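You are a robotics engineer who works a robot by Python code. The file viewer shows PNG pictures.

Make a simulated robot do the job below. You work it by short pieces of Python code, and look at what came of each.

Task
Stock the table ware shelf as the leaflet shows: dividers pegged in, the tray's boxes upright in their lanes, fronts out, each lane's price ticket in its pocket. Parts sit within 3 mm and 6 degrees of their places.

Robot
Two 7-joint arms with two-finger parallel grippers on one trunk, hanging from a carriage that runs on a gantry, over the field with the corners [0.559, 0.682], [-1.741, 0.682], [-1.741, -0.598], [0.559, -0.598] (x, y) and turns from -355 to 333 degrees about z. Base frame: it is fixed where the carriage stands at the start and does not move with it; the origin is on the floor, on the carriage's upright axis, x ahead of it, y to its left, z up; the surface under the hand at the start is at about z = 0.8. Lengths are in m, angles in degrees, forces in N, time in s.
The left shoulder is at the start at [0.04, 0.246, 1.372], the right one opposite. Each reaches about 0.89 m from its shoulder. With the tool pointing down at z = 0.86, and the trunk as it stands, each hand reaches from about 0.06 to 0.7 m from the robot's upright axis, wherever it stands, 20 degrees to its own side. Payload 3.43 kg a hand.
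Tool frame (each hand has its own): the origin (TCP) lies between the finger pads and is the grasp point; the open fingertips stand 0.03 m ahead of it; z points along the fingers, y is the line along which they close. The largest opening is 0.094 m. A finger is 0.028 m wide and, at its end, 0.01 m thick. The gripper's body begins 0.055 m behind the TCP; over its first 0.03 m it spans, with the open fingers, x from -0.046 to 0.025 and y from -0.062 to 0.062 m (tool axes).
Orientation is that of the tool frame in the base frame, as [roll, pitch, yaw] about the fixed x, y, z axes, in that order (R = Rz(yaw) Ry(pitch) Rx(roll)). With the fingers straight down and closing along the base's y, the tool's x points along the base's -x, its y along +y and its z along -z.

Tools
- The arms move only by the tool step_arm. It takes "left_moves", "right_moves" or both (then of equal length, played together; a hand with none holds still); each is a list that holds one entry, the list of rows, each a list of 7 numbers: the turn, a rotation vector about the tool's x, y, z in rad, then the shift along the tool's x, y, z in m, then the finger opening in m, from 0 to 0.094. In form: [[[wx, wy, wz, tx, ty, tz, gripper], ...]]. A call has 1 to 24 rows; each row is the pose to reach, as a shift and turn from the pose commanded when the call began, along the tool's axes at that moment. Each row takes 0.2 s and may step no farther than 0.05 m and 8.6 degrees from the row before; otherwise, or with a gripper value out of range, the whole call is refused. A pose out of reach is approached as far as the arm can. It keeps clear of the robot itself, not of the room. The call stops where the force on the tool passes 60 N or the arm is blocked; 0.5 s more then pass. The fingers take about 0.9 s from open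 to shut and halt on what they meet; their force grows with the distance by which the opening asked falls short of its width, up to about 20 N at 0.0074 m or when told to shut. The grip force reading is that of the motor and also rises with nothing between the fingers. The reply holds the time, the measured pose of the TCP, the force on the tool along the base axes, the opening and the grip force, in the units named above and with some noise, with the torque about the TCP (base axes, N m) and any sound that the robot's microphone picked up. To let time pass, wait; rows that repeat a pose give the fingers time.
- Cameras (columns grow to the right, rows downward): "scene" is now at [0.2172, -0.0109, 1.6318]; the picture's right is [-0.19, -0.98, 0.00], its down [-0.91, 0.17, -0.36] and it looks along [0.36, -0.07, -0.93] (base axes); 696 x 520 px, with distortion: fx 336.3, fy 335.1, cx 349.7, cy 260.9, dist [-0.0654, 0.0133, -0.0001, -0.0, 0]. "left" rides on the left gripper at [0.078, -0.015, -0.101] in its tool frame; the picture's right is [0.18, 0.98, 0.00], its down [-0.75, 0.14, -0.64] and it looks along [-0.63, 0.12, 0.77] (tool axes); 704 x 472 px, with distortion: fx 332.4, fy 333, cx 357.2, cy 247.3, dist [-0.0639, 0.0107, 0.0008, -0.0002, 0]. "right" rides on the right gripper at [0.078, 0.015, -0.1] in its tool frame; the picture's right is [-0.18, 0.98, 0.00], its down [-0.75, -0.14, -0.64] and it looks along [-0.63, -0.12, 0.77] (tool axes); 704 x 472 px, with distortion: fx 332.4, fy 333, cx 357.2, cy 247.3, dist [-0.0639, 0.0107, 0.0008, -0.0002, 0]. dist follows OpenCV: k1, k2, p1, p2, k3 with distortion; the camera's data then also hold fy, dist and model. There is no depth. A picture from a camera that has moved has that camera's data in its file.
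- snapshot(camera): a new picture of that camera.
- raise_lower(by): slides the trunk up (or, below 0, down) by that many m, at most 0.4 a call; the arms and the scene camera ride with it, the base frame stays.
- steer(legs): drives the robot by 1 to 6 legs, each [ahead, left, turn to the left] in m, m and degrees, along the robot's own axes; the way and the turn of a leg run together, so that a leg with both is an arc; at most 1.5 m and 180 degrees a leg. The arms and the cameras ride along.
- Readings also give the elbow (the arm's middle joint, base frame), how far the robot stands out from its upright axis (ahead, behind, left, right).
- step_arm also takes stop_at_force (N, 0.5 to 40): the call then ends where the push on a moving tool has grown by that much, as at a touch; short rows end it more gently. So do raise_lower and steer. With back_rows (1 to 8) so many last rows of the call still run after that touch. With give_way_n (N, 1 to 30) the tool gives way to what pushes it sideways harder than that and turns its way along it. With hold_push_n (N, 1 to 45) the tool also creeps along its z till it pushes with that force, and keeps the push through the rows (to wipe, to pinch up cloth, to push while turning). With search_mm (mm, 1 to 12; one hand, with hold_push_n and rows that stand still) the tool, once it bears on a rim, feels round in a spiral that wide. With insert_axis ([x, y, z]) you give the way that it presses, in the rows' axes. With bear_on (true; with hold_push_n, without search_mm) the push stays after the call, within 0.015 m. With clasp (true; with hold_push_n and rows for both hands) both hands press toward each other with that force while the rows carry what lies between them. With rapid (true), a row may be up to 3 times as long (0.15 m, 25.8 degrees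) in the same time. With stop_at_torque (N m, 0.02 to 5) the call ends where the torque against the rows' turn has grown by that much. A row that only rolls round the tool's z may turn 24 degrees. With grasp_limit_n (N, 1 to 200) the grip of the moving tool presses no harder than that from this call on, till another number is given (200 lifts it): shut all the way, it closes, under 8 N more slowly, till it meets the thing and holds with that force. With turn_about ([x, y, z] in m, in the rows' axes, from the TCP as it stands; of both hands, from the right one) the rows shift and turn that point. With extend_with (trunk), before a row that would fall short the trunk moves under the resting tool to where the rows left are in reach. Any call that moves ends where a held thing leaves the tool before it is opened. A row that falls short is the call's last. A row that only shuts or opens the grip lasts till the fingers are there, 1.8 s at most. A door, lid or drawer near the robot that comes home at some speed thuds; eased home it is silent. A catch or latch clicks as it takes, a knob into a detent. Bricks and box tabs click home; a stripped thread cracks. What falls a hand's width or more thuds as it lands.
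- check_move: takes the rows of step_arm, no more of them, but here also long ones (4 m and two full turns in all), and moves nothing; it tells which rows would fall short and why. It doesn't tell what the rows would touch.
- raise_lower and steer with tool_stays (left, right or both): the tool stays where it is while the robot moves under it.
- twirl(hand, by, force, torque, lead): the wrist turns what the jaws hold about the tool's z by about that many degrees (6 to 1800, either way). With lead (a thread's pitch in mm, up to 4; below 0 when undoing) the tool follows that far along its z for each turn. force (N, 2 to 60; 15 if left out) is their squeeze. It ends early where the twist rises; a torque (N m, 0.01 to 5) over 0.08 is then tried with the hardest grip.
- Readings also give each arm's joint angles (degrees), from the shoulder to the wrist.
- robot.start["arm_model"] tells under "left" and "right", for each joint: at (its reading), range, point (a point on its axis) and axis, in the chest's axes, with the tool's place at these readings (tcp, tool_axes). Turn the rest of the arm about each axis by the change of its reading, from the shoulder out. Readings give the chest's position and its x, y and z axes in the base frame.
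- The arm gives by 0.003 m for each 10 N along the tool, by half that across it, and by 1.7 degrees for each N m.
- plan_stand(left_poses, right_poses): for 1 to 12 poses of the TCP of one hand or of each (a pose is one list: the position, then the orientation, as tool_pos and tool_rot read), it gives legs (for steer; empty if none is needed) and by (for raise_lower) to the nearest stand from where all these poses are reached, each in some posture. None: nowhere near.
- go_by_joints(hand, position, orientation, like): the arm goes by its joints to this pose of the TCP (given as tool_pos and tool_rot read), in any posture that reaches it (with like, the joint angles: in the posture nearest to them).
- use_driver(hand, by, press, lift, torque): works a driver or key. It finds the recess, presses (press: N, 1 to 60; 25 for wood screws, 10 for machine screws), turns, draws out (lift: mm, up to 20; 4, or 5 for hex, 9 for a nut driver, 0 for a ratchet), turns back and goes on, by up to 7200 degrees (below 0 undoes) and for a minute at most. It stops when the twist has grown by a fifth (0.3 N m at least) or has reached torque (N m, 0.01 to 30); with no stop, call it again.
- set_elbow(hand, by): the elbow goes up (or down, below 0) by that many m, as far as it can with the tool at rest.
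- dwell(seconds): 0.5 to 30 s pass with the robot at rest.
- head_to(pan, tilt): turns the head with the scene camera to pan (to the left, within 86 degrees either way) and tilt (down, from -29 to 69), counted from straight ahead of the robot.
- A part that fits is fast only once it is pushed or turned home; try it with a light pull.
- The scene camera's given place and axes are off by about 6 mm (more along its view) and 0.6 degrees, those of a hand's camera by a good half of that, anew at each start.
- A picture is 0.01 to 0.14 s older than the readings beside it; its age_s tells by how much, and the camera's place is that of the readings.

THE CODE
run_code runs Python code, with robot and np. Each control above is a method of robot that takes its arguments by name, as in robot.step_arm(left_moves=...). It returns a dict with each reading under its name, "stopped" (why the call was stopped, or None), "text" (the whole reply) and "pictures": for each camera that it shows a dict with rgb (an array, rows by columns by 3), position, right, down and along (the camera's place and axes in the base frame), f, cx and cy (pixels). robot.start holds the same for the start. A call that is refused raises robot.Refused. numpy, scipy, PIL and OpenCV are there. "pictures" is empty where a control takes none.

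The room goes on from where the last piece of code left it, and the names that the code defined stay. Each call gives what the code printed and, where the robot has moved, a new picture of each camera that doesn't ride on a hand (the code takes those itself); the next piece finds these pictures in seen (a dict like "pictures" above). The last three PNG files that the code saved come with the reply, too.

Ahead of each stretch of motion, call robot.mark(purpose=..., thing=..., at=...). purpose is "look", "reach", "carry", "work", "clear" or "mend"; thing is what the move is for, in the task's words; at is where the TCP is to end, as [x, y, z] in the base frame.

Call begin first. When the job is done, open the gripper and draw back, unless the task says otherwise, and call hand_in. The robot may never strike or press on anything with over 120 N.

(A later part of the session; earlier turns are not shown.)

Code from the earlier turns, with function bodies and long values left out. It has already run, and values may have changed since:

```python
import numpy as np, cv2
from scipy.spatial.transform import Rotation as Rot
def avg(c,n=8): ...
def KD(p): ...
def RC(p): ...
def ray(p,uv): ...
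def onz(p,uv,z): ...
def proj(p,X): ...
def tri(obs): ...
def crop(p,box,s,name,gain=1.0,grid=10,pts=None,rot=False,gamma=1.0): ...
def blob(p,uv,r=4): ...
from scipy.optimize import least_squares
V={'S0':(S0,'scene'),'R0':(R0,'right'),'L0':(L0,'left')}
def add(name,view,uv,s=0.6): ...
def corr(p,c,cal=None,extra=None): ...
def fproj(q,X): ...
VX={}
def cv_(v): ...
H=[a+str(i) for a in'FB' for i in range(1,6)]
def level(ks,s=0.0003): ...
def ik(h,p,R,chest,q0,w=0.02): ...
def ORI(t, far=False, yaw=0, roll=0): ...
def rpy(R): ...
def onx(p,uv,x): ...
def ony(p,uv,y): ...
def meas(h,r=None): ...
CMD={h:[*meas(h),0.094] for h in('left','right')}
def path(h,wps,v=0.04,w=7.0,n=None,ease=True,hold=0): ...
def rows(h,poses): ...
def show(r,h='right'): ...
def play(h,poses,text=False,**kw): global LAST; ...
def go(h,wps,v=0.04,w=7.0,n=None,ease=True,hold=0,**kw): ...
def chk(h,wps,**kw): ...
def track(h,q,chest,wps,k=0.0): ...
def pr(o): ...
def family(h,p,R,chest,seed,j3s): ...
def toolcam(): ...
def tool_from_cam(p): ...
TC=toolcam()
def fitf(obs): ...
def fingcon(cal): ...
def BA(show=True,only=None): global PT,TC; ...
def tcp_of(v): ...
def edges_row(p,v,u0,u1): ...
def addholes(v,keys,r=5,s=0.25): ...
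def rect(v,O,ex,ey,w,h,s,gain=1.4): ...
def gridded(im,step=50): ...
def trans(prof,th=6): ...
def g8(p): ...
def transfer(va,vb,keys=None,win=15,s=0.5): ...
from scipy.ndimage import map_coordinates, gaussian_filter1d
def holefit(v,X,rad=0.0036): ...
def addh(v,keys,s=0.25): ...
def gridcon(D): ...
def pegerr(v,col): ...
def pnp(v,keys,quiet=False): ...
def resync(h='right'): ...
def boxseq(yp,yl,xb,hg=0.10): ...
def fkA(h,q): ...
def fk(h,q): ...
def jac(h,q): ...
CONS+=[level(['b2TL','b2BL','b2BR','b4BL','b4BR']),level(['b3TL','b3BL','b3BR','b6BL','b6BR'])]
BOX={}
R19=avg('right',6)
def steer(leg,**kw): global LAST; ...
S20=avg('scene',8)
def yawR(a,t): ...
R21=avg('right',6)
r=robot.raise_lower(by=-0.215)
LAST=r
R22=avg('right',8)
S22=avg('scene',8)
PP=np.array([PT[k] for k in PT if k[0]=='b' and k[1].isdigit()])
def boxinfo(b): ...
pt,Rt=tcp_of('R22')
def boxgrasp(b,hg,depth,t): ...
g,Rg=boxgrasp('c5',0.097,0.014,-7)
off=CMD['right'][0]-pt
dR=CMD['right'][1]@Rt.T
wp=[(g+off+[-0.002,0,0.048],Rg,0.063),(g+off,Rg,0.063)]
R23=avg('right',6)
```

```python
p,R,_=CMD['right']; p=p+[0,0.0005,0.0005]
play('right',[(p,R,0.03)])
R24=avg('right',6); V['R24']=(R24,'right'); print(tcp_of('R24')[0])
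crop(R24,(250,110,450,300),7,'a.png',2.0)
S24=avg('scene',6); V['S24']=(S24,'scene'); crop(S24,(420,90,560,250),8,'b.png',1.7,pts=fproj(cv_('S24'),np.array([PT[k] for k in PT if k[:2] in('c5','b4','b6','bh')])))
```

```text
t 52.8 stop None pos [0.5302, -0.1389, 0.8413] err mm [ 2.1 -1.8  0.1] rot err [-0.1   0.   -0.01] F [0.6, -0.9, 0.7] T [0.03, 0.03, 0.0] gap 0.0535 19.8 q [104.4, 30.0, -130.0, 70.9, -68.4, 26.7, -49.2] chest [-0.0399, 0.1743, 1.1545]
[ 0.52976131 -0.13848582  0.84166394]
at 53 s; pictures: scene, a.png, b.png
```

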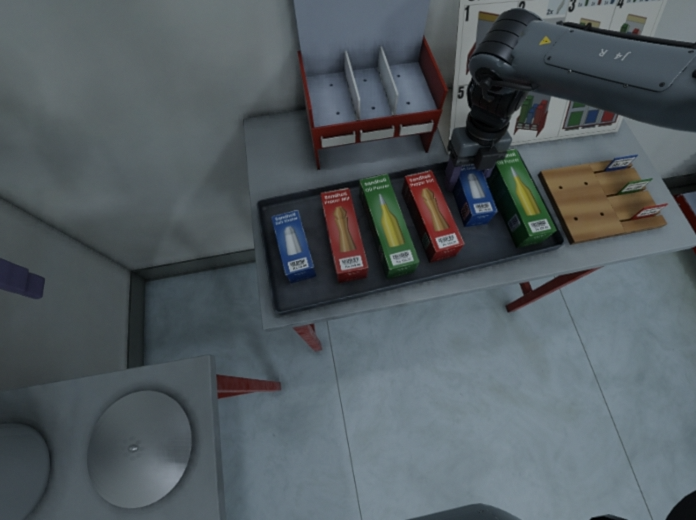

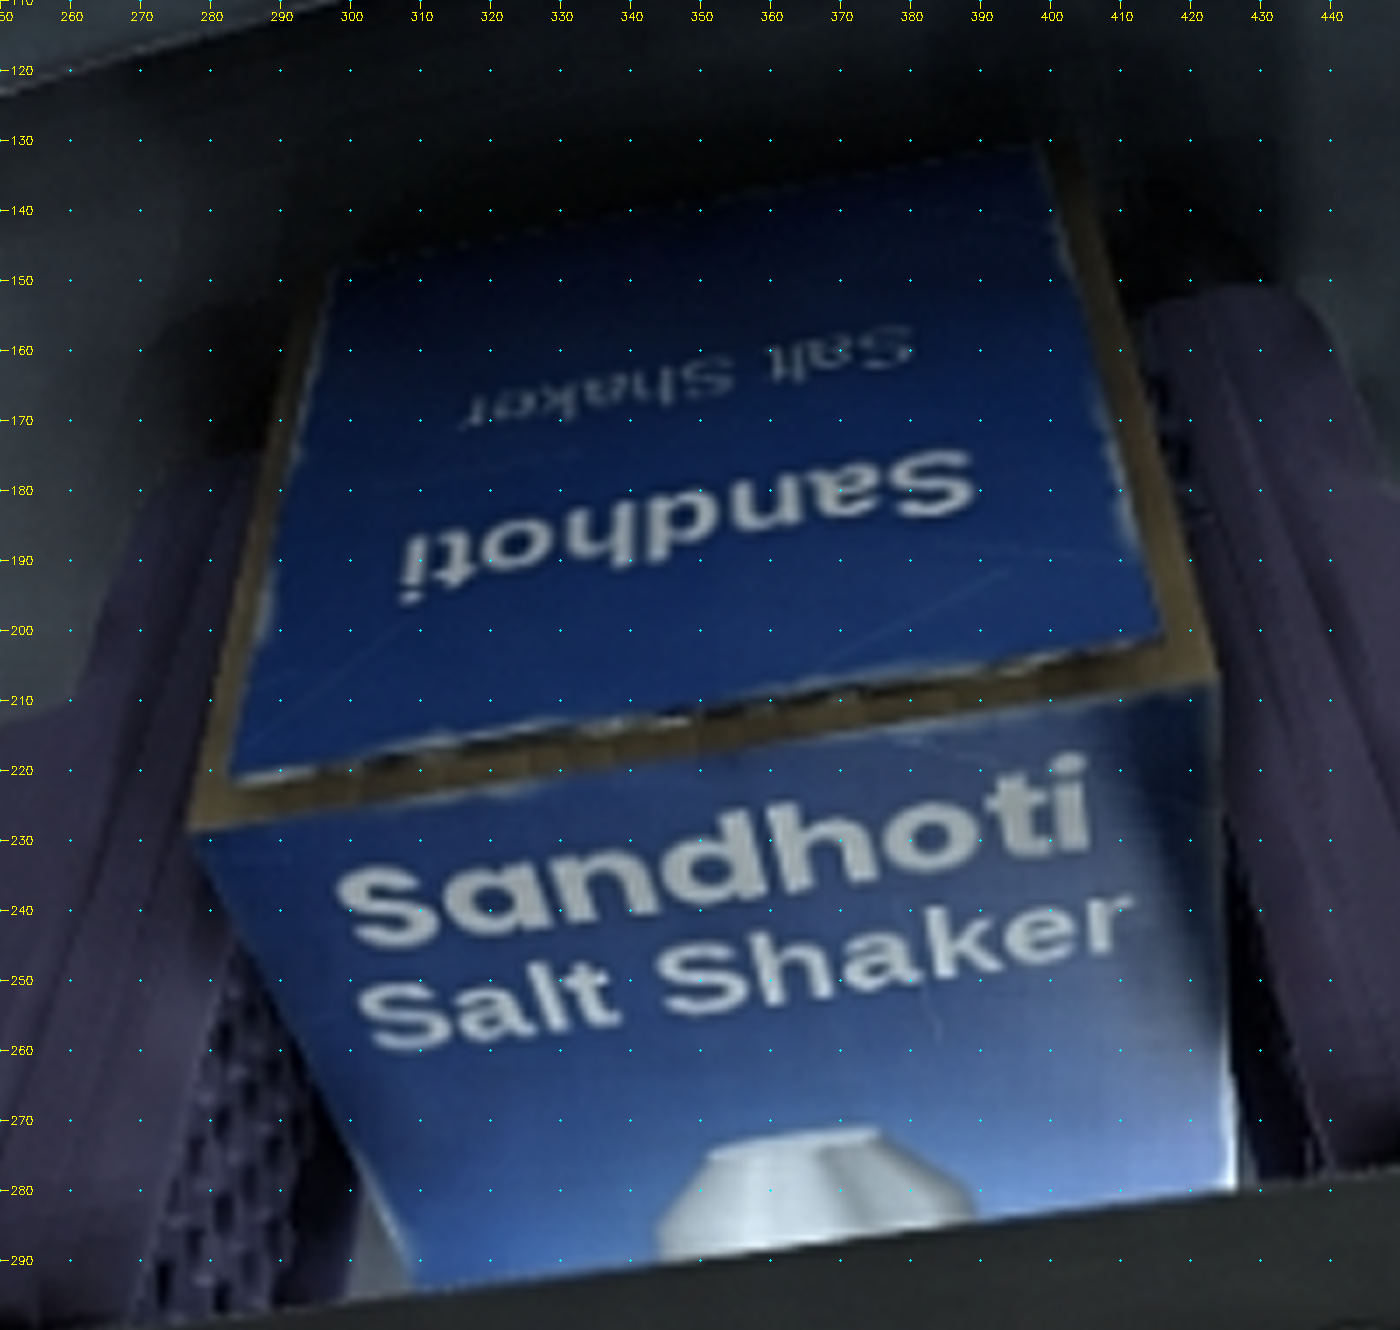

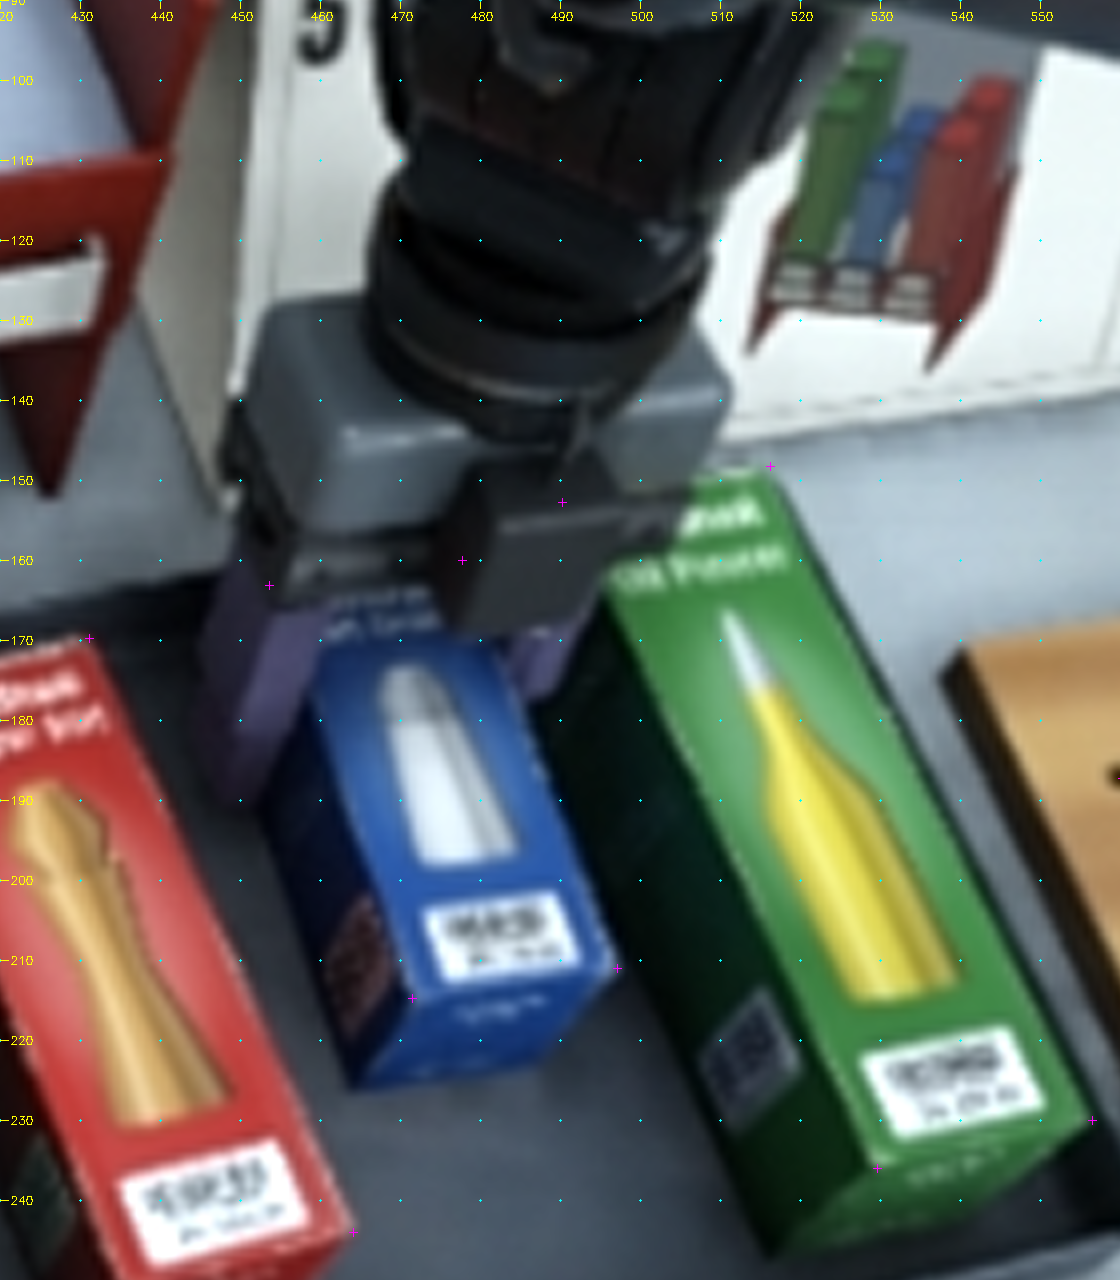

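```python
DIM={'blue':(0.050,0.050,0.1185),'red':(0.055,0.055,0.1635),'green':(0.056,0.056,0.1885)}
def lying(yaw):
    c,s=np.cos(np.radians(yaw)),np.sin(np.radians(yaw)); return np.array([[0,0,-1.],[-s,c,0],[c,s,0]]).T
def bcorner(col,n):
    D,W,Hh=DIM[col]; return np.array([-D/2 if n[0]=='f' else D/2, W/2 if n[2]=='L' else -W/2, Hh if n[1]=='T' else 0])
def boxfit(q,col,p0,R0_,corners,edges=(),sp=0.003,sr=0.005):
    def f(x):
        R=Rot.from_rotvec(x[:3]).as_matrix()@R0_; c=bcorner(col,'fTL')*[1,0,1]; p=p0+R0_@c+x[3:]-R@c; r=[x[:3]/sr,x[3:]/sp]
        for n,uv in corners.items(): r.append((fproj(q,(p+R@bcorner(col,n))[None])[0]-uv)/0.7)
        for a,b,uv in edges:
            A,B=p+R@bcorner(col,a)-q['position'],p+R@bcorner(col,b)-q['position']; nrm=np.cross(A,B); r.append([ray(q,[uv])[0]@nrm/np.linalg.norm(nrm)*332/0.7])
        f.out=(p,R); return np.concatenate(r)
    s=least_squares(f,np.zeros(6),x_scale=1e-3); f(s.x); print('boxfit',np.degrees(s.x[:3]).round(2),(s.x[3:]*1000).round(1),'res',(s.fun[6:]*0.7).round(1)); return f.out
def boxpose(b,col):
    B=BOX[b]; R=lying(B['yaw']); return B['c']-R@np.array([-DIM[col][0]/2,0,B['L']/2]),R
def intool(v,pb,Rb):
    pt,Rt=tcp_of(v); return Rt.T@(pb-pt),Rt.T@Rb
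HELD=dict(col='blue')
pb,Rb=boxfit(TC,'blue',*intool('R24',*boxpose('c5','blue')),{'fTL':(276.7,228.7),'fTR':(424,207.2),'bTL':(293.7,149),'bTR':(403.5,130)},[('fTL','fBL',(309.5,293.5)),('fTR','fBR',(426.5,279))])
HELD.update(p=pb,R=Rb); print(pb.round(4),rpy(Rb))
SC=np.mean([PT[k] for k in H],0); print('shelf centre',SC)
def target(row,lane): return SC+[0.035*(1 if row=='back' else -1)-0.0003,0.075*{'green':1,'blue':0,'red':-1}[lane],0]
def toolfor(pb,Rb=np.eye(3)):
    R=Rb@HELD['R'].T; return pb-R@HELD['p'],R
# obstacles as (centre,R,half)
def aabb(lo,hi): lo=np.array(lo,float);hi=np.array(hi,float); return ((lo+hi)/2,np.eye(3),(hi-lo)/2)
x0,y0,z0=SC
OB={'table':aabb([0.3,-0.6,0.7],[0.81,0.3,0.804]),'floor':aabb([x0-0.073,y0-0.122,0.87],[x0+0.07,y0+0.122,z0]),'rail':aabb([x0-0.074,y0-0.122,0.87],[x0-0.069,y0+0.122,z0+0.008]),
'sideL':aabb([x0-0.073,y0+0.116,0.8],[x0+0.08,y0+0.122,z0+0.051]),'sideR':aabb([x0-0.073,y0-0.122,0.8],[x0+0.08,y0-0.116,z0+0.051]),'back':aabb([x0+0.0695,y0-0.116,0.8],[x0+0.08,y0+0.116,1.2]),'header':aabb([x0+0.066,y0-0.116,1.148],[x0+0.08,y0+0.116,1.2]),
'd1':aabb([x0-0.065,y0+0.032,z0],[x0+0.065,y0+0.036,z0+0.048]),'d2':aabb([x0-0.065,y0-0.036,z0],[x0+0.065,y0-0.032,z0+0.048]),'pockets':aabb([0.614,y0-0.109,0.882],[0.623,y0+0.109,0.905]),
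'board':aabb([0.356,-0.527,0.8],[0.527,-0.313,0.8155]),
'leaflet':(np.array([0.611,-0.346,0.805])+0.15*np.array([0.5,0,0.866])+0.02*np.array([0.866,0,-0.5]),Rot.from_euler('y',30,degrees=True).as_matrix(),np.array([0.02,0.212,0.155]))}
def obox(p,R,col): D=np.array(DIM[col]); return (p+R[:,2]*D[2]/2,R,D/2)
COL={'b1':'blue','b2':'red','b3':'green','b4':'red','c5':'blue','b6':'green'}
for b in ('b1','b2','b3','b4','b6'): OB[b]=obox(*boxpose(b,COL[b]),COL[b])
def surf(lo,hi,st=0.006):
    g=[np.linspace(a,b,max(2,int((b-a)/st)+1)) for a,b in zip(lo,hi)]; P=np.stack(np.meshgrid(*g,indexing='ij'),-1).reshape(-1,3)
    return P[(np.isclose(P,lo)|np.isclose(P,hi)).any(1)]
HB={'body':np.r_[surf([-0.046,-0.03,-0.10],[0.025,0.03,-0.055]),surf([-0.025,-0.063,-0.115],[0.025,0.063,-0.055]),surf([-0.042,-0.045,-0.24],[0.042,0.045,-0.115],0.012)],'cam':surf([0.055,-0.012,-0.135],[0.108,0.042,-0.082])}
def handpts(g):
    f=[surf([-0.014,a,-0.055],[0.014,b,0.005]) for a,b in((g/2-0.002,g/2+0.015),(-g/2-0.015,-g/2+0.002))]+[surf([-0.014,a,0.005],[0.014,b,0.03]) for a,b in((g/2,g/2+0.01),(-g/2-0.01,-g/2))]
    return dict(HB,fing=np.concatenate(f))
def clear(ps,held=True,gap=None,skip=(),lim=0.015):
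    seq=[tuple(CMD['right'])]+list(ps); best={}
    for i in range(1,len(seq)):
        for s in (0.5,1):
            p=seq[i-1][0]*(1-s)+seq[i][0]*s; R=seq[i-1][1]@Rot.from_rotvec(Rot.from_matrix(seq[i-1][1].T@seq[i][1]).as_rotvec()*s).as_matrix()
            parts=handpts(gap or seq[i][2])
            if held and HELD: D=DIM[HELD['col']]; parts['held']=HELD['p']+surf([-D[0]/2,-D[1]/2,0],[D[0]/2,D[1]/2,D[2]],0.008)@HELD['R'].T
            for k,P in parts.items():
                W=p+P@R.T
                for o,(c,Ro,hf) in OB.items():
                    if o in skip: continue
                    L=np.abs((W-c)@Ro)-hf; d=(np.linalg.norm(np.maximum(L,0),axis=1)+np.minimum(L.max(1),0)).min()
                    if d<best.get((k,o),(lim,))[0]: best[(k,o)]=(d,i)
    print('clearances:',{f'{a}-{b}':(round(d*1000,1),i) for (a,b),(d,i) in sorted(best.items(),key=lambda x:x[1][0])})
def carrypath(row,lane,hover=0.012):
    p,R,g=CMD['right']; tp,tR=toolfor(target(row,lane)); Rm=R@Rot.from_rotvec(Rot.from_matrix(R.T@tR).as_rotvec()*0.45).as_matrix(); Rn=R@Rot.from_rotvec(Rot.from_matrix(R.T@tR).as_rotvec()*0.92).as_matrix()
    wp=[(p+[-0.003,0,0.07],R,g),((0.515,p[1]*0.55+tp[1]*0.45,tp[2]+0.02),Rm,g),((0.585,tp[1],tp[2]+0.068),Rn,g),(tp+[-0.02,0,0.058],tR,g),(tp+[-0.002,0,hover],tR,g)]
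    return path('right',wp,v=0.036,w=7.5,hold=1),tp,tR
resync(); ps,tp,tR=carrypath('back','blue'); print(len(ps),tp,rpy(tR))
clear(ps,gap=0.0535)
print(robot.check_move(right_moves=[rows('right',ps[:24])])['text'])
```

```text
boxfit [-0.23  0.59  0.13] [-2.9  0.3  0.4] res [ 0.1 -0.5 -0.  -1.2 -1.   1.4  1.1  0.7 -0.4  0.2]
[-0.0978 -0.0001  0.0254] [178.93318641 -82.38155052   1.09788191]
shelf centre [0.69505098 0.02998459 0.91927483]
23 [0.71752175 0.02990247 1.01962085] [179.83870987 -82.38284855   0.30541047]
clearances: {'held-d2': (np.float64(7.0), 22), 'held-d1': (np.float64(7.0), 20), 'held-table': (np.float64(7.2), 1), 'held-back': (np.float64(11.8), 22), 'fing-b6': (np.float64(12.0), 1), 'held-floor': (np.float64(12.0), 22), 'fing-table': (np.float64(14.1), 1)}
every row is in reach
at 53 s; pictures: scene
```

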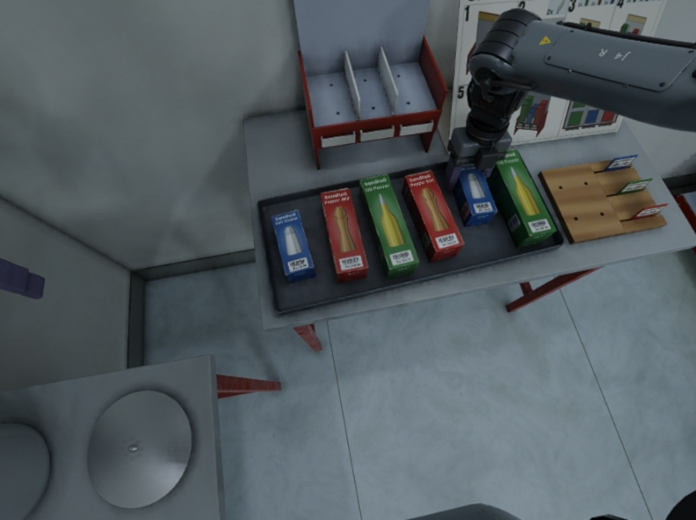

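```python
pb,Rb=boxfit(TC,'blue',*intool('R24',*boxpose('c5','blue')),{'fTL':(276.7,228.7),'fTR':(424,207.2)},[('fTL','fBL',(309.5,293.5)),('fTR','fBR',(426.5,279))],sr=0.002)
HELD.update(p=pb,R=Rb); print(pb.round(4),rpy(Rb))
ps,tp,tR=carrypath('back','blue')
robot.mark(purpose='carry',thing='blue box (salt shaker), back row',at=tp.tolist())
def slip(pa,pb_,box=(300,160,410,280)):
    a,b=g8(pa),g8(pb_); x0_,y0_,x1_,y1_=box; m=np.zeros_like(a); m[y0_:y1_,x0_:x1_]=255
    def nz(i): i=i.astype(np.float32); return np.clip(128+60*(i-cv2.GaussianBlur(i,(0,0),6))/(np.sqrt(cv2.GaussianBlur((i-cv2.GaussianBlur(i,(0,0),6))**2,(0,0),8))+2),0,255).astype(np.uint8)
    a,b=nz(a),nz(b); c=cv2.goodFeaturesToTrack(a,40,0.1,6,mask=m); d,st,er=cv2.calcOpticalFlowPyrLK(a,b,c,None,winSize=(17,17),maxLevel=2)
    f=(d-c).reshape(-1,2); c=c.reshape(-1,2); ym=(y0_+y1_)/2
    print('slip px upper',np.median(f[c[:,1]<ym],0).round(2),'lower',np.median(f[c[:,1]>=ym],0).round(2)); return c,f
play('right',ps[:3])
R25=avg('right',6); slip(R24,R25)
crop(R25,(250,110,450,300),5,'a.png',2.0)
```

```text
boxfit [-0.03  0.01  0.02] [-3.4  0.2  0.6] res [ 0.5  0.4 -0.2 -0.7 -0.7  0.3]
[-0.0987 -0.0001  0.0245] [-179.50445225  -82.96048921   -0.56009012]
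t 54.4 stop None pos [0.5268, -0.1392, 0.914] err mm [-0.  -0.5 -2.8] rot err [-0.1   0.1  -0.02] F [-0.4, 0.0, -1.6] T [-0.02, -0.03, -0.01] gap 0.0534 19.9 q [112.2, 31.2, -128.6, 73.7, -75.5, 29.9, -50.8] chest [-0.0402, 0.1745, 1.1544]
slip px upper [ 0.01 -0.01] lower [0.01 0.  ]
at 54 s; pictures: scene, a.png
```

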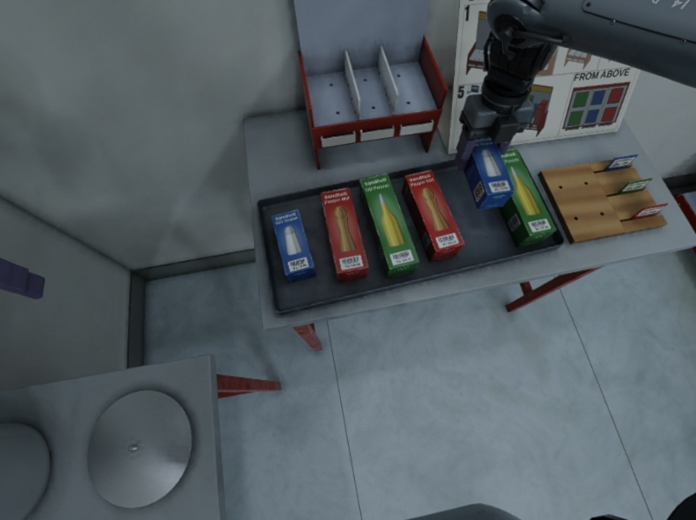

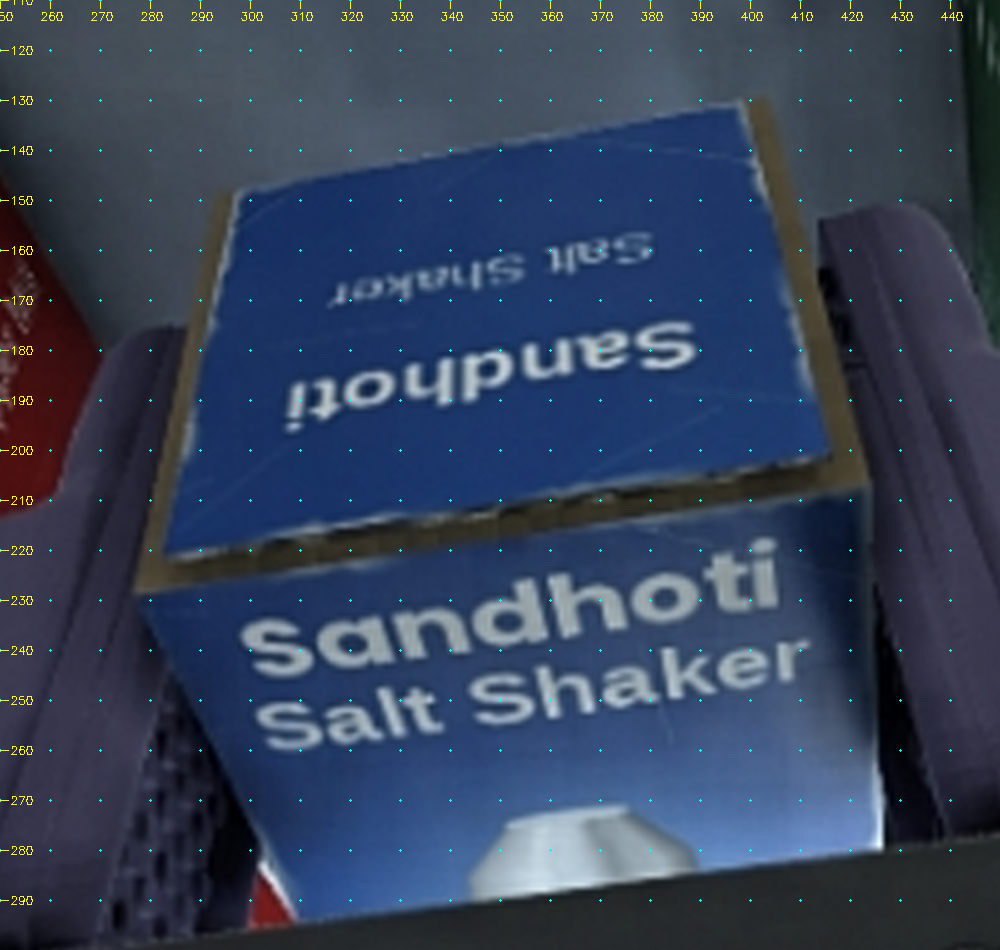

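```python
play('right',ps[3:])
R26=avg('right',8); V['R26']=(R26,'right'); slip(R25,R26)
S26=avg('scene',6); V['S26']=(S26,'scene')
crop(R26,(0,0,704,330),2.2,'a.png',1.4,grid=50,pts=fproj(cv_('R26'),np.array(list(PT.values()))))
def heldnow(v):
    pt,Rt=tcp_of(v); return pt+Rt@HELD['p'],Rt@HELD['R']
pb,Rb=heldnow('R26'); print(pb-target('back','blue'),rpy(Rb))
```

```text
t 58.7 stop None pos [0.7155, 0.0313, 1.0316] err mm [-0.   1.5 -0.6] rot err [0.22 0.05 0.05] F [-0.2, 0.8, -1.7] T [-0.01, 0.0, -0.02] gap 0.0534 20.3 q [106.7, 26.3, -127.6, 88.3, -6.9, -53.3, -50.9] chest [-0.0403, 0.1744, 1.155]
slip px upper [0.06 0.01] lower [ 0.02 -0.06]
Traceback (most recent call last):
  File "code53", line 5, in <module>
    crop(R26,(0,0,704,330),2.2,'a.png',1.4,grid=50,pts=fproj(cv_('R26'),np.array(list(PT.values()))))
    ~~~~^^^^^^^^^^^^^^^^^^^^^^^^^^^^^^^^^^^^^^^^^^^^^^^^^^^^^^^^^^^^^^^^^^^^^^^^^^^^^^^^^^^^^^^^^^^^^
  File "code2", line 46, in crop
    cv2.drawMarker(o,(int(round((u-x0)*s)),int(round((v-y0)*s))),(255,0,255),cv2.MARKER_CROSS,9,1)
    ~~~~~~~~~~~~~~^^^^^^^^^^^^^^^^^^^^^^^^^^^^^^^^^^^^^^^^^^^^^^^^^^^^^^^^^^^^^^^^^^^^^^^^^^^^^^^^
cv2.error: OpenCV(4.12.0) :-1: error: (-5:Bad argument) in function 'drawMarker'
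> Overload resolution failed:
>  - Can't parse 'position'. Sequence item with index 0 has a wrong type
>  - Can't parse 'position'. Sequence item with index 0 has a wrong type
at 59 s; pictures: scene
```

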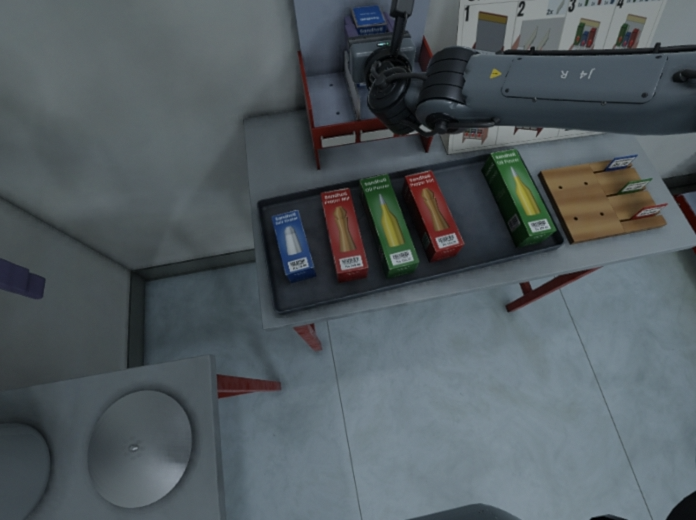

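```python
def vis(v,keys=None):
    q=cv_(v); X=np.array([PT[k] for k in PT if keys is None or k in keys]); d=(X-q['position']); c=d@q['along']/np.linalg.norm(d,axis=1)
    return fproj(q,X[c>0.5])
crop(R26,(0,0,704,400),2.2,'a.png',1.4,grid=50,pts=vis('R26'))
def heldnow(v):
    pt,Rt=tcp_of(v); return pt+Rt@HELD['p'],Rt@HELD['R']
pb,Rb=heldnow('R26'); print(pb-target('back','blue'),rpy(Rb))
```

```text
[-0.00288678  0.00307318  0.01181073] [0.24901696 0.10078401 0.05556513]
at 59 s; pictures: a.png
```

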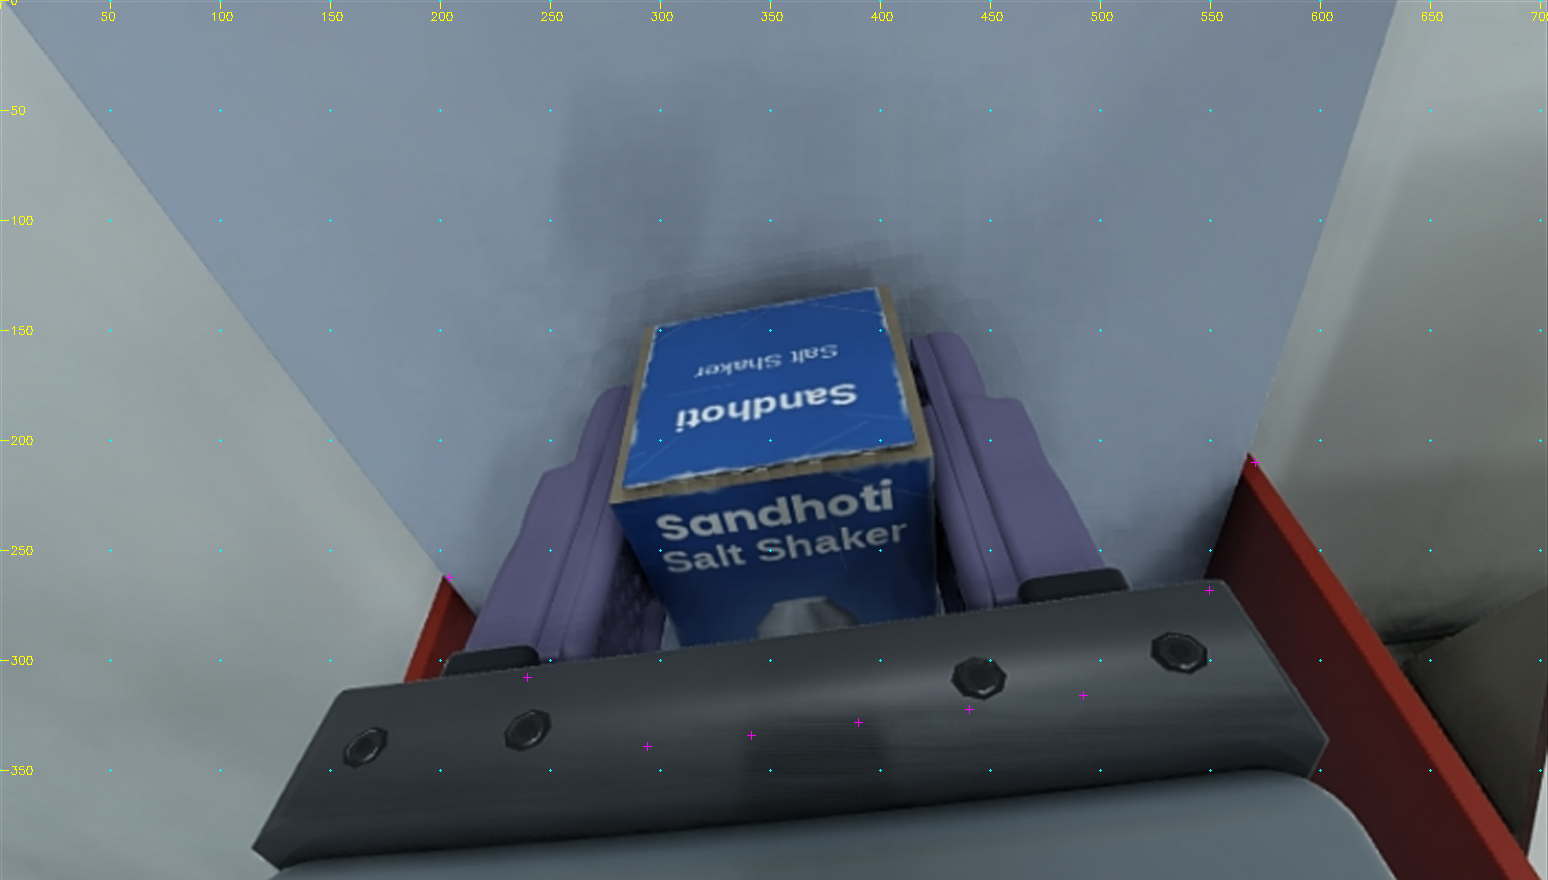

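```python
SH=dict(xb=0.0695,wi=0.1165,wo=0.1215,hs=0.051,xf=-0.073,xr=-0.069,hr=0.008,wp=0.1165,yc=0.0)
SYAW=np.arctan2(*(np.mean([PT[k] for k in H[5:]],0)-np.mean([PT[k] for k in H[:5]],0))[[1,0]]); print(np.degrees(SYAW))
def shelf_edges(m):
    E={}
    for s,n in((1,'L'),(-1,'R')):
        wi,wo,wp=s*m['wi']+m['yc'],s*m['wo']+m['yc'],s*m['wp']+m['yc']
        E['panel'+n]=([m['xb'],wp,m['hs']+0.004],[m['xb'],wp,0.225],'blue')
        E['corner'+n]=([m['xb'],wi,0.003],[m['xb'],wi,m['hs']-0.003],'red')
        E['floor'+n]=([m['xr']+0.005,wi,0],[m['xb']-0.003,wi,0],'red')
        E['topo'+n]=([m['xf']+0.003,wo,m['hs']],[m['xb']-0.002,wo,m['hs']],'red')
        E['topi'+n]=([m['xf']+0.003,wi,m['hs']],[m['xb']-0.002,wi,m['hs']],'lum')
    E['floorB']=([m['xb'],-0.11,0],[m['xb'],0.11,0],'lum')
    E['rail']=([m['xr'],-0.11,m['hr']],[m['xr'],0.11,m['hr']],'red')
    Rz=Rot.from_euler('z',SYAW).as_matrix()
    return {k:(SC+Rz@np.array(a,float),SC+Rz@np.array(b,float),c) for k,(a,b,c) in E.items()}
def chan(p,c):
    I=p['rgb'].astype(float)
    if c=='red': return I[...,0]-0.5*(I[...,1]+I[...,2])-0.0*I.mean(2) if False else 0.5*(I[...,1]+I[...,2])
    if c=='blue': return I[...,2]-I[...,0]+0*I[...,1]
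    return I.mean(2)
def occluded(v,X,gap,held,extra=()):
    q=cv_(v); o=q['position']; obs=[OB[k] for k in OB if k not in('table','header','back','floor','rail','sideL','sideR') and k not in extra]
    if V[v][1]=='right':
        pt,Rt=tcp_of(v)
        for lo,hi in(([-0.046,-0.068,-0.12],[0.029,0.068,-0.052]),([-0.019,gap/2-0.004,-0.06],[0.022,gap/2+0.022,0.034]),([-0.019,-gap/2-0.022,-0.06],[0.022,-gap/2+0.004,0.034])):
            c,R,hf=aabb(lo,hi); obs.append((pt+Rt@c,Rt,hf))
        if held is not None: obs.append((pt+Rt@held[0],Rt@held[1],held[2]))
    m=np.zeros(len(X),bool)
    for c,R,hf in obs:
        a=(o-c)@R; d=(X-o)@R; hf=hf+0.002
        with np.errstate(divide='ignore',invalid='ignore'): t1=(-hf-a)/d;t2=(hf-a)/d
        tn=np.minimum(t1,t2).max(1);tf=np.maximum(t1,t2).min(1); m|=(tn<tf)&(tf>0)&(tn<0.99)
    return m
def find_edges(v,names,gap,held=None,k=6,extra=(),E=None,N=30):
    q=cv_(v); E=E or shelf_edges(SH); out=[]; Hh,Ww=V[v][0]['rgb'].shape[:2]
    for n in names:
        A,B,c=E[n]; X=A+(B-A)*np.linspace(0,1,N)[:,None]; ok=~occluded(v,X,gap,held,extra); d=X-q['position']; ok&=(d@q['along']/np.linalg.norm(d,axis=1)>0.55)
        u=fproj(q,X); t=fproj(q,X+(B-A)*0.001)-u; t/=np.linalg.norm(t,axis=1,keepdims=True); nr=np.c_[-t[:,1],t[:,0]]; I=V[v][0]['rgb'].astype(float)
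        ok&=(u[:,0]>k+2)&(u[:,0]<Ww-k-6)&(u[:,1]>k+2)&(u[:,1]<Hh-k-2)
        s=np.arange(-k,k+0.01,0.25)
        for i in np.where(ok)[0]:
            P=u[i]+s[None,:,None]*nr[i]+np.arange(-2,3)[:,None,None]*t[i]
            pr_=np.stack([map_coordinates(I[...,ch],[P[...,1],P[...,0]],order=1).mean(0) for ch in range(3)],1)
            if c=='red': pr_=pr_[:,1:]
            if c=='blue': pr_=np.c_[pr_*0.5,(pr_[:,2]-pr_[:,0])*1.5]
            g=np.linalg.norm(gaussian_filter1d(pr_,2,axis=0,order=1),axis=1); j=g.argmax()
            if 1<j<len(s)-2 and g[j]>0.5:
                dj=(g[j-1]-g[j+1])/(2*(g[j-1]-2*g[j]+g[j+1])); out.append((n,u[i]+(s[j]+dj*0.25)*nr[i]))
    return out
def edge_res(q,E,pts,rays0=None):
    uv=np.array([p for n,p in pts]); d=ray(q,uv); r=[]
    N={n:np.cross(E[n][0]-q['position'],E[n][1]-q['position']) for n in set(n for n,p in pts)}
    return np.array([di@N[n]/np.linalg.norm(N[n])*332 for (n,p),di in zip(pts,d)])
addh('R19',['F1','F3','F5','B1']); 
for v,ks in(('R9',['F1','F3','F4','F5','B1','B4','B5']),('R11',['F1','F3','F4','F5','B4','B5']),('R15',['F1','F3','F5','B1','B3']),('R19',['F1','F3','F5','B1'])): pnp(v,ks)
allE=['panelL','panelR','cornerL','cornerR','floorL','floorR','topoL','topoR','rail','floorB']
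divh=(np.array([0.0,0,0.017]),np.eye(3),np.array([0.075,0.005,0.035]))
for it in range(2):
    EP={'R7':find_edges('R7',['panelL','cornerL','floorL','topoL','rail','floorB'],0.008,divh,4,('d1','d2')),'R8':find_edges('R8',allE,0.008,divh,4,('d1','d2')),'R9':find_edges('R9',allE,0.008,divh,4,('d1','d2')),'R11':find_edges('R11',allE,0.03,None,4,('d2',)),'R15':find_edges('R15',allE,0.008,divh,4,('d2',)),'R19':find_edges('R19',allE,0.03,None,4)}
    keys=['xb','wi','wo','hs','xr','hr','wp','yc']
    def f(x):
        m=dict(SH,**dict(zip(keys,x))); E=shelf_edges(m); return np.concatenate([edge_res(cv_(v),E,p) for v,p in EP.items()]+[(x-[SH[k] for k in keys])/0.01])
    s=least_squares(f,[SH[k] for k in keys],x_scale=1e-3,loss='soft_l1',f_scale=0.5); SH.update(dict(zip(keys,s.x))); print({k:round(v*1000,1) for k,v in SH.items()},np.median(np.abs(s.fun)))
for v,p in EP.items():
    r=edge_res(cv_(v),shelf_edges(SH),p); nn=np.array([n for n,_ in p]); print(v,{n:(int((nn==n).sum()),round(float(np.median(r[nn==n])),1)) for n in allE if (nn==n).any()})
crop(R19,(0,0,704,330),2.2,'a.png',1.4,grid=0,pts=[p for n,p in EP['R19']])
```

```text
-0.0835295016995503
F1 [-0.3  1. ] r3.69 sd0.06; F3 [-0.   0.9] r3.74 sd0.07; F5 [0.2 1.2] r3.69 sd0.06; B1 [-0.2  0.6] r3.67 sd0.07; 
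pnp R9 [-0.02  0.03 -0.  ] [0.6 0.4 0.3] cost 1.0
pnp R11 [-0.02  0.05 -0.05] [ 1.   0.8 -0.5] cost 2.7
pnp R15 [-0.03  0.    0.02] [-0.6  0.1 -0.1] cost 1.3
pnp R19 [ 0.01 -0.01  0.03] [-0.1 -0.4 -0.4] cost 1.0
{'xb': np.float64(70.4), 'wi': np.float64(117.1), 'wo': np.float64(123.0), 'hs': np.float64(49.8), 'xf': -73.0, 'xr': np.float64(-69.1), 'hr': np.float64(6.5), 'wp': np.float64(116.5), 'yc': np.float64(-0.9)} 0.08655008684899168
{'xb': np.float64(70.4), 'wi': np.float64(117.1), 'wo': np.float64(123.0), 'hs': np.float64(49.7), 'xf': -73.0, 'xr': np.float64(-69.1), 'hr': np.float64(6.5), 'wp': np.float64(116.5), 'yc': np.float64(-0.9)} 0.07977805337074068
R7 {'floorL': (20, -0.0), 'topoL': (1, -0.0), 'rail': (29, -0.0)}
R8 {'cornerL': (3, 0.4), 'cornerR': (2, -0.2), 'floorL': (28, -0.0), 'floorR': (30, 0.0), 'topoL': (19, -0.0), 'topoR': (13, -0.0), 'rail': (19, -0.1), 'floorB': (9, -0.4)}
R9 {'floorL': (27, -0.0), 'floorR': (29, 0.1), 'topoL': (16, -0.1), 'topoR': (8, 0.0), 'rail': (16, -0.1)}
R11 {'cornerL': (15, 0.5), 'cornerR': (25, -0.0), 'floorL': (27, 0.0), 'floorR': (30, -0.0), 'topoL': (26, 0.0), 'topoR': (27, -0.1), 'rail': (20, 0.1), 'floorB': (4, -0.4)}
R15 {'cornerL': (2, 0.3), 'floorL': (25, -0.0), 'floorR': (26, 0.2), 'topoL': (2, -0.1), 'topoR': (19, -0.0), 'rail': (8, -0.0), 'floorB': (8, -0.4)}
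R19 {'cornerL': (30, 0.2), 'floorL': (25, -0.1), 'floorR': (20, 0.0), 'topoL': (26, -0.1), 'topoR': (19, -0.4), 'rail': (10, 0.2), 'floorB': (9, -0.5)}
at 59 s; pictures: a.png
```

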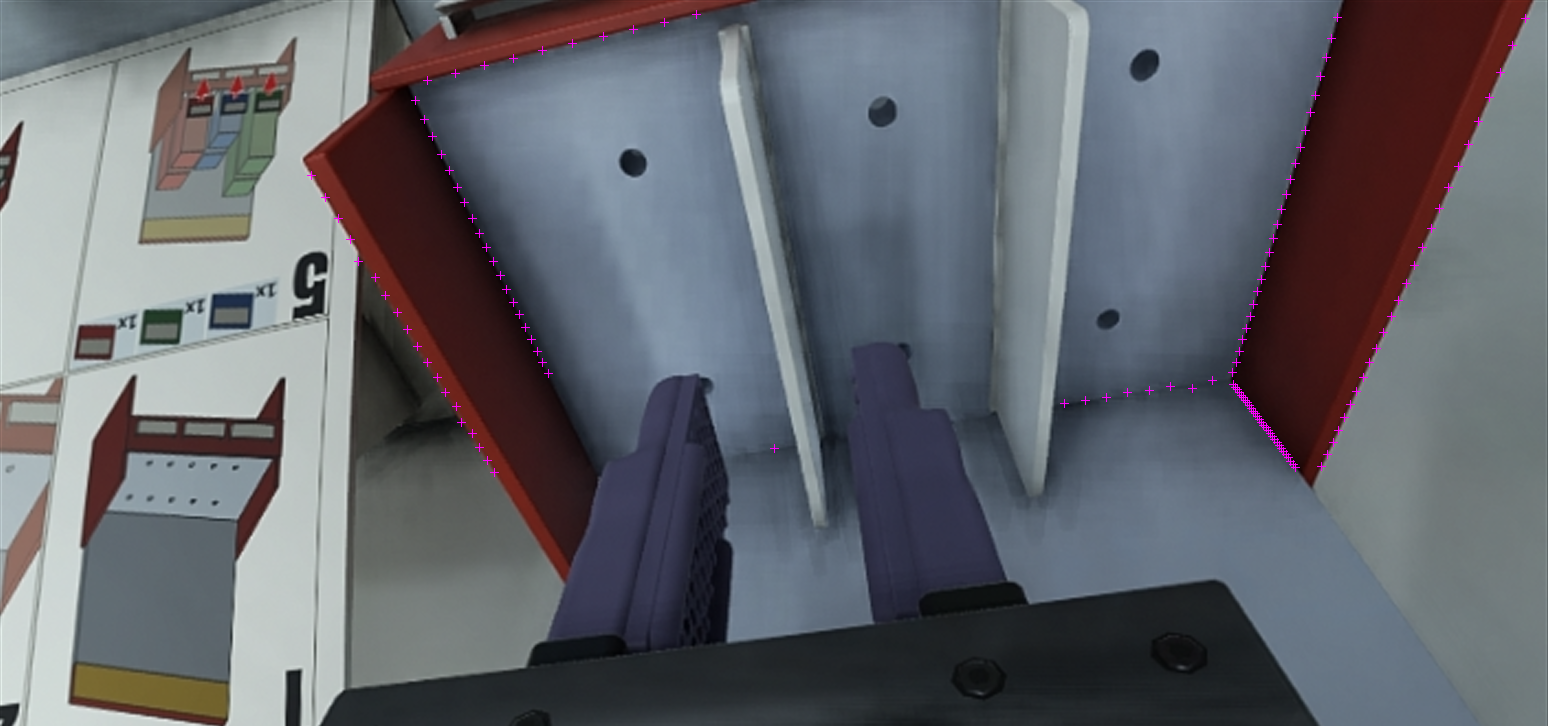

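```python
SH['wp']=SH['wi']
for v,gp in(('R11',0.03),('R19',0.03),('R15',0.008)):
    p=find_edges(v,['panelL','panelR'],gp,None,3,N=120); print(v,len(p),np.round(edge_res(cv_(v),shelf_edges(SH),p),1) if p else '')
def heldbox():
    if not HELD: return None
    c,R,hf=obox(HELD['p'],HELD['R'],HELD['col']); return (c,R,hf+0.002)
def fitview(v,names,gap,held,extra=(),pts=(),show=None,E=None,k0=8):
    E=E or shelf_edges(SH)
    for k in (k0,3):
        ep=find_edges(v,names,gap,held,k,extra,E=E,N=40)
        def f(x):
            q=corr(V[v][0],V[v][1],None,x); r=[edge_res(q,E,ep)/0.7,x/np.r_[[0.002]*3,[0.0015]*3]]
            for X,uv,s_ in pts: r.append((fproj(q,np.array(X)[None])[0]-uv)/s_)
            return np.concatenate(r)
        s=least_squares(f,VX.get(v,np.zeros(6)),x_scale=1e-3,loss='soft_l1'); VX[v]=s.x
    r=edge_res(cv_(v),E,ep); nn=np.array([n for n,_ in ep]); C=np.linalg.inv(s.jac.T@s.jac); Rw=RC(V[v][0]).T
    print('fit',v,np.degrees(s.x[:3]).round(2),(Rw@s.x[3:]*1000).round(1),'sd',(np.sqrt(np.diag(Rw@C[3:,3:]@Rw.T))*1000).round(1),{n:(int((nn==n).sum()),round(float(np.median(r[nn==n])),1)) for n in names if (nn==n).any()})
    if show: crop(V[v][0],(0,0,704,400),2.2,show,1.4,grid=0,pts=[p for n,p in ep])
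PE=['panelL','panelR','cornerL','cornerR','topoL','topoR','floorL','floorR']
fitview('R26',PE,0.0535,heldbox(),show='a.png')
def target(row,lane): return SC+[0.0346 if row=='back' else -0.0353,{'green':0.0748,'blue':0,'red':-0.0758}[lane],0]
pb,Rb=heldnow('R26'); print(((pb-target('back','blue'))*1000).round(1),rpy(Rb).round(2))
# depth check from the top face
DD=dict(DIM)
for D in (0.050,0.051,0.052):
    DIM['blue']=(D,0.050,0.1185); boxfit(TC,'blue',HELD['p']+HELD['R']@[(D-0.05)/2,0,0],HELD['R'],{'fTL':(276.7,228.7),'fTR':(424,207.2),'bTL':(293.8,148.5),'bTR':(403.8,129.5)},[('fTL','fBL',(309.5,293.5)),('fTR','fBR',(426.5,279))],sr=0.002)
DIM=DD
```

```text
R11 0 
R19 0 
R15 0 
fit R26 [ 0.03  0.05 -0.01] [-0.8 -1.6 -0.6] sd [0.2 0.5 0.9] {'panelL': (29, 0.0), 'panelR': (25, -0.0), 'cornerR': (2, 0.0), 'topoR': (1, 0.1)}
[-3.5  1.3 11.2] [0.21 0.08 0.02]
boxfit [-0.08  0.16  0.05] [ 0.8  0.1 -0.4] res [-0.1 -0.9  0.3 -1.9 -1.2  2.2  0.8  1.3 -0.6  0.6]
boxfit [-0.07  0.12  0.05] [ 0.5  0.1 -0.3] res [ 0.2 -0.4  0.1 -1.5 -0.8  1.5  0.4  0.8 -0.6  0.5]
boxfit [-0.06  0.06  0.04] [ 0.2  0.1 -0.1] res [ 0.4 -0.  -0.  -1.  -0.4  0.9  0.1  0.3 -0.7  0.4]
at 59 s; pictures: a.png
```

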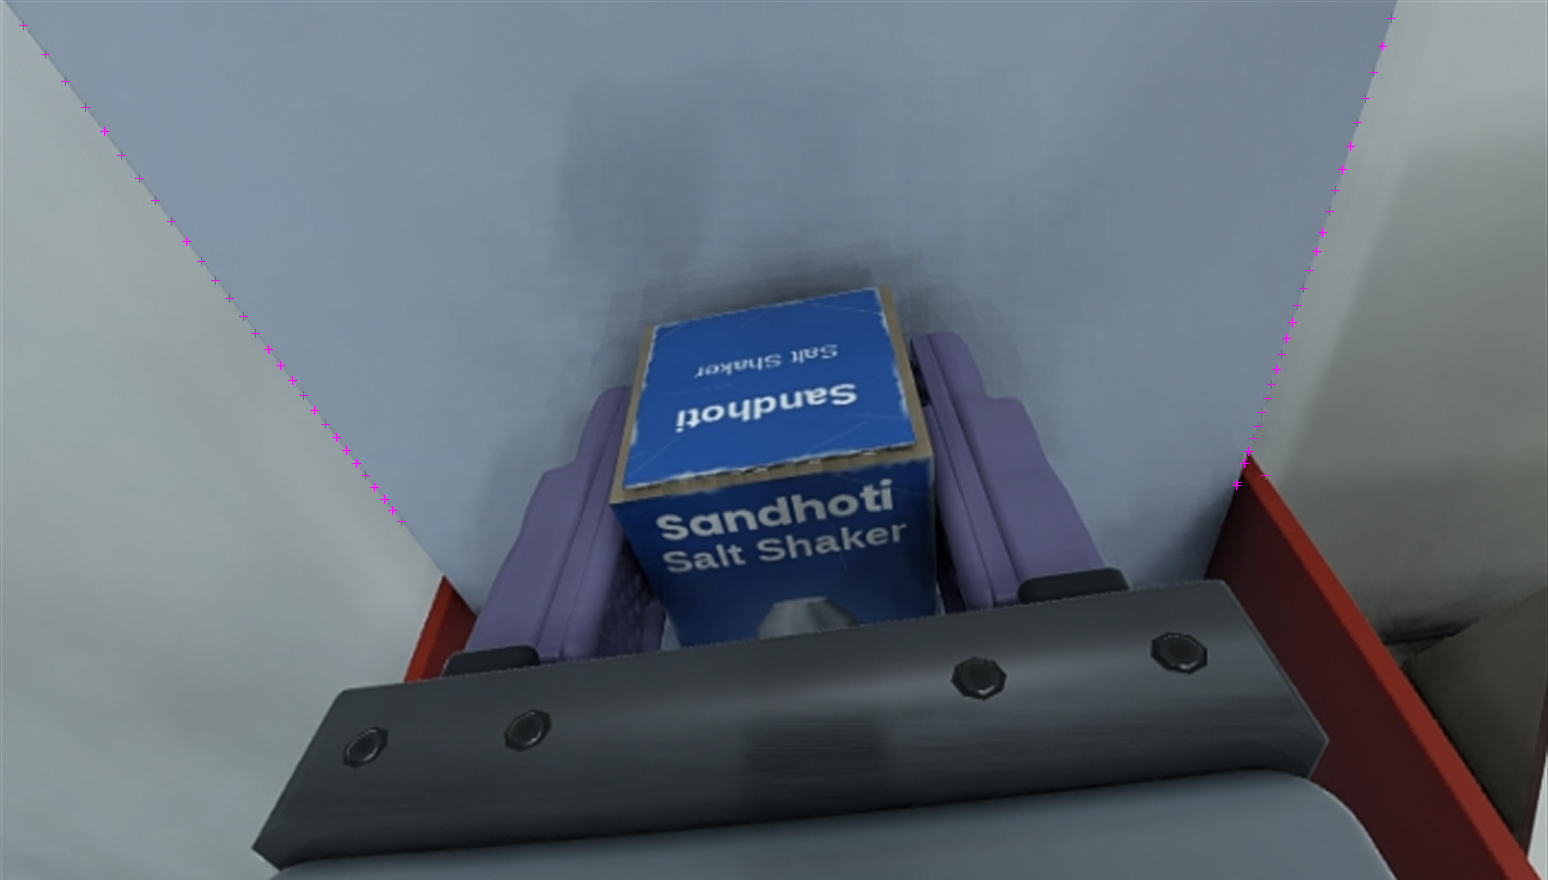

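```python
def setdown(v,row,lane,dx=0.0,F=4):
    pb,Rb=heldnow(v); tp_=target(row,lane)+[dx,0,0]; pt,Rt=tcp_of(v); Rw=Rot.from_euler('z',SYAW).as_matrix()
    tp,tR=toolfor(tp_,Rw); d=tp-pt; R=tR@Rt.T@CMD['right'][1]; p=CMD['right'][0]; g=CMD['right'][2]; print('move',(d*1000).round(1))
    hgt=-d[2]; ps=[(p+[d[0]*0.6,d[1]*0.6,-0.002],R,g),(p+[d[0],d[1],-0.004],R,g)]+[(p+[d[0],d[1],-z],R,g) for z in np.arange(0.0065,hgt+0.0065,0.0025)]
    return play('right',ps,stop_at_force=F,quiet=True)
_play=play
def play(h,poses,text=False,quiet=False,**kw):
    global LAST
    for i in range(0,len(poses),24):
        ch=poses[i:i+24]
        r=robot.step_arm(**{h+'_moves':[rows(h,ch)]},**kw); LAST=r
        CMD[h]=list(ch[-1]); show(r,h)
        snd=[l for l in r['text'].split('\n') if 'sound' in l.lower() or 'heard' in l.lower() or 'short' in l.lower()]
        if snd: print(snd)
        if text or (r['stopped'] and not quiet): print(r['text'])
        if r['stopped']: break
    return r
r=setdown('R26','back','blue',dx=-0.0005)
R27=avg('right',8); V['R27']=(R27,'right'); slip(R26,R27)
fitview('R27',PE,0.0535,heldbox(),show='a.png')
pb,Rb=heldnow('R27'); print(((pb-target('back','blue'))*1000).round(1),rpy(Rb).round(2))
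```

```text
move [  2.9  -0.9 -11.2]
t 60.8 stop stopped in row 7 (right hand): the force on the tool changed by as much as was asked; the commanded pose now lies on the row's line, as far along as the tool got pos [0.7179, 0.0305, 1.0197] err mm [-0.5  1.5  4. ] rot err [0.48 0.13 0.05] F [0.2, 0.3, -0.7] T [0.02, -0.04, 0.03] gap 0.0534 20.4 q [105.2, 26.0, -128.1, 87.3, -4.6, -53.5, -52.3] chest [-0.04, 0.1747, 1.1535]
slip px upper [-0.01  0.  ] lower [-0.01  0.  ]
fit R27 [ 0.01  0.04 -0.02] [-0.4 -0.8  0.4] sd [0.2 0.5 0.6] {'panelL': (29, -0.0), 'panelR': (22, 0.0), 'cornerR': (11, -0.0), 'topoR': (4, -0.0)}
[-1.4  1.3 -1.5] [ 0.26 -0.04  0.  ]
at 61 s; pictures: scene, a.png
```

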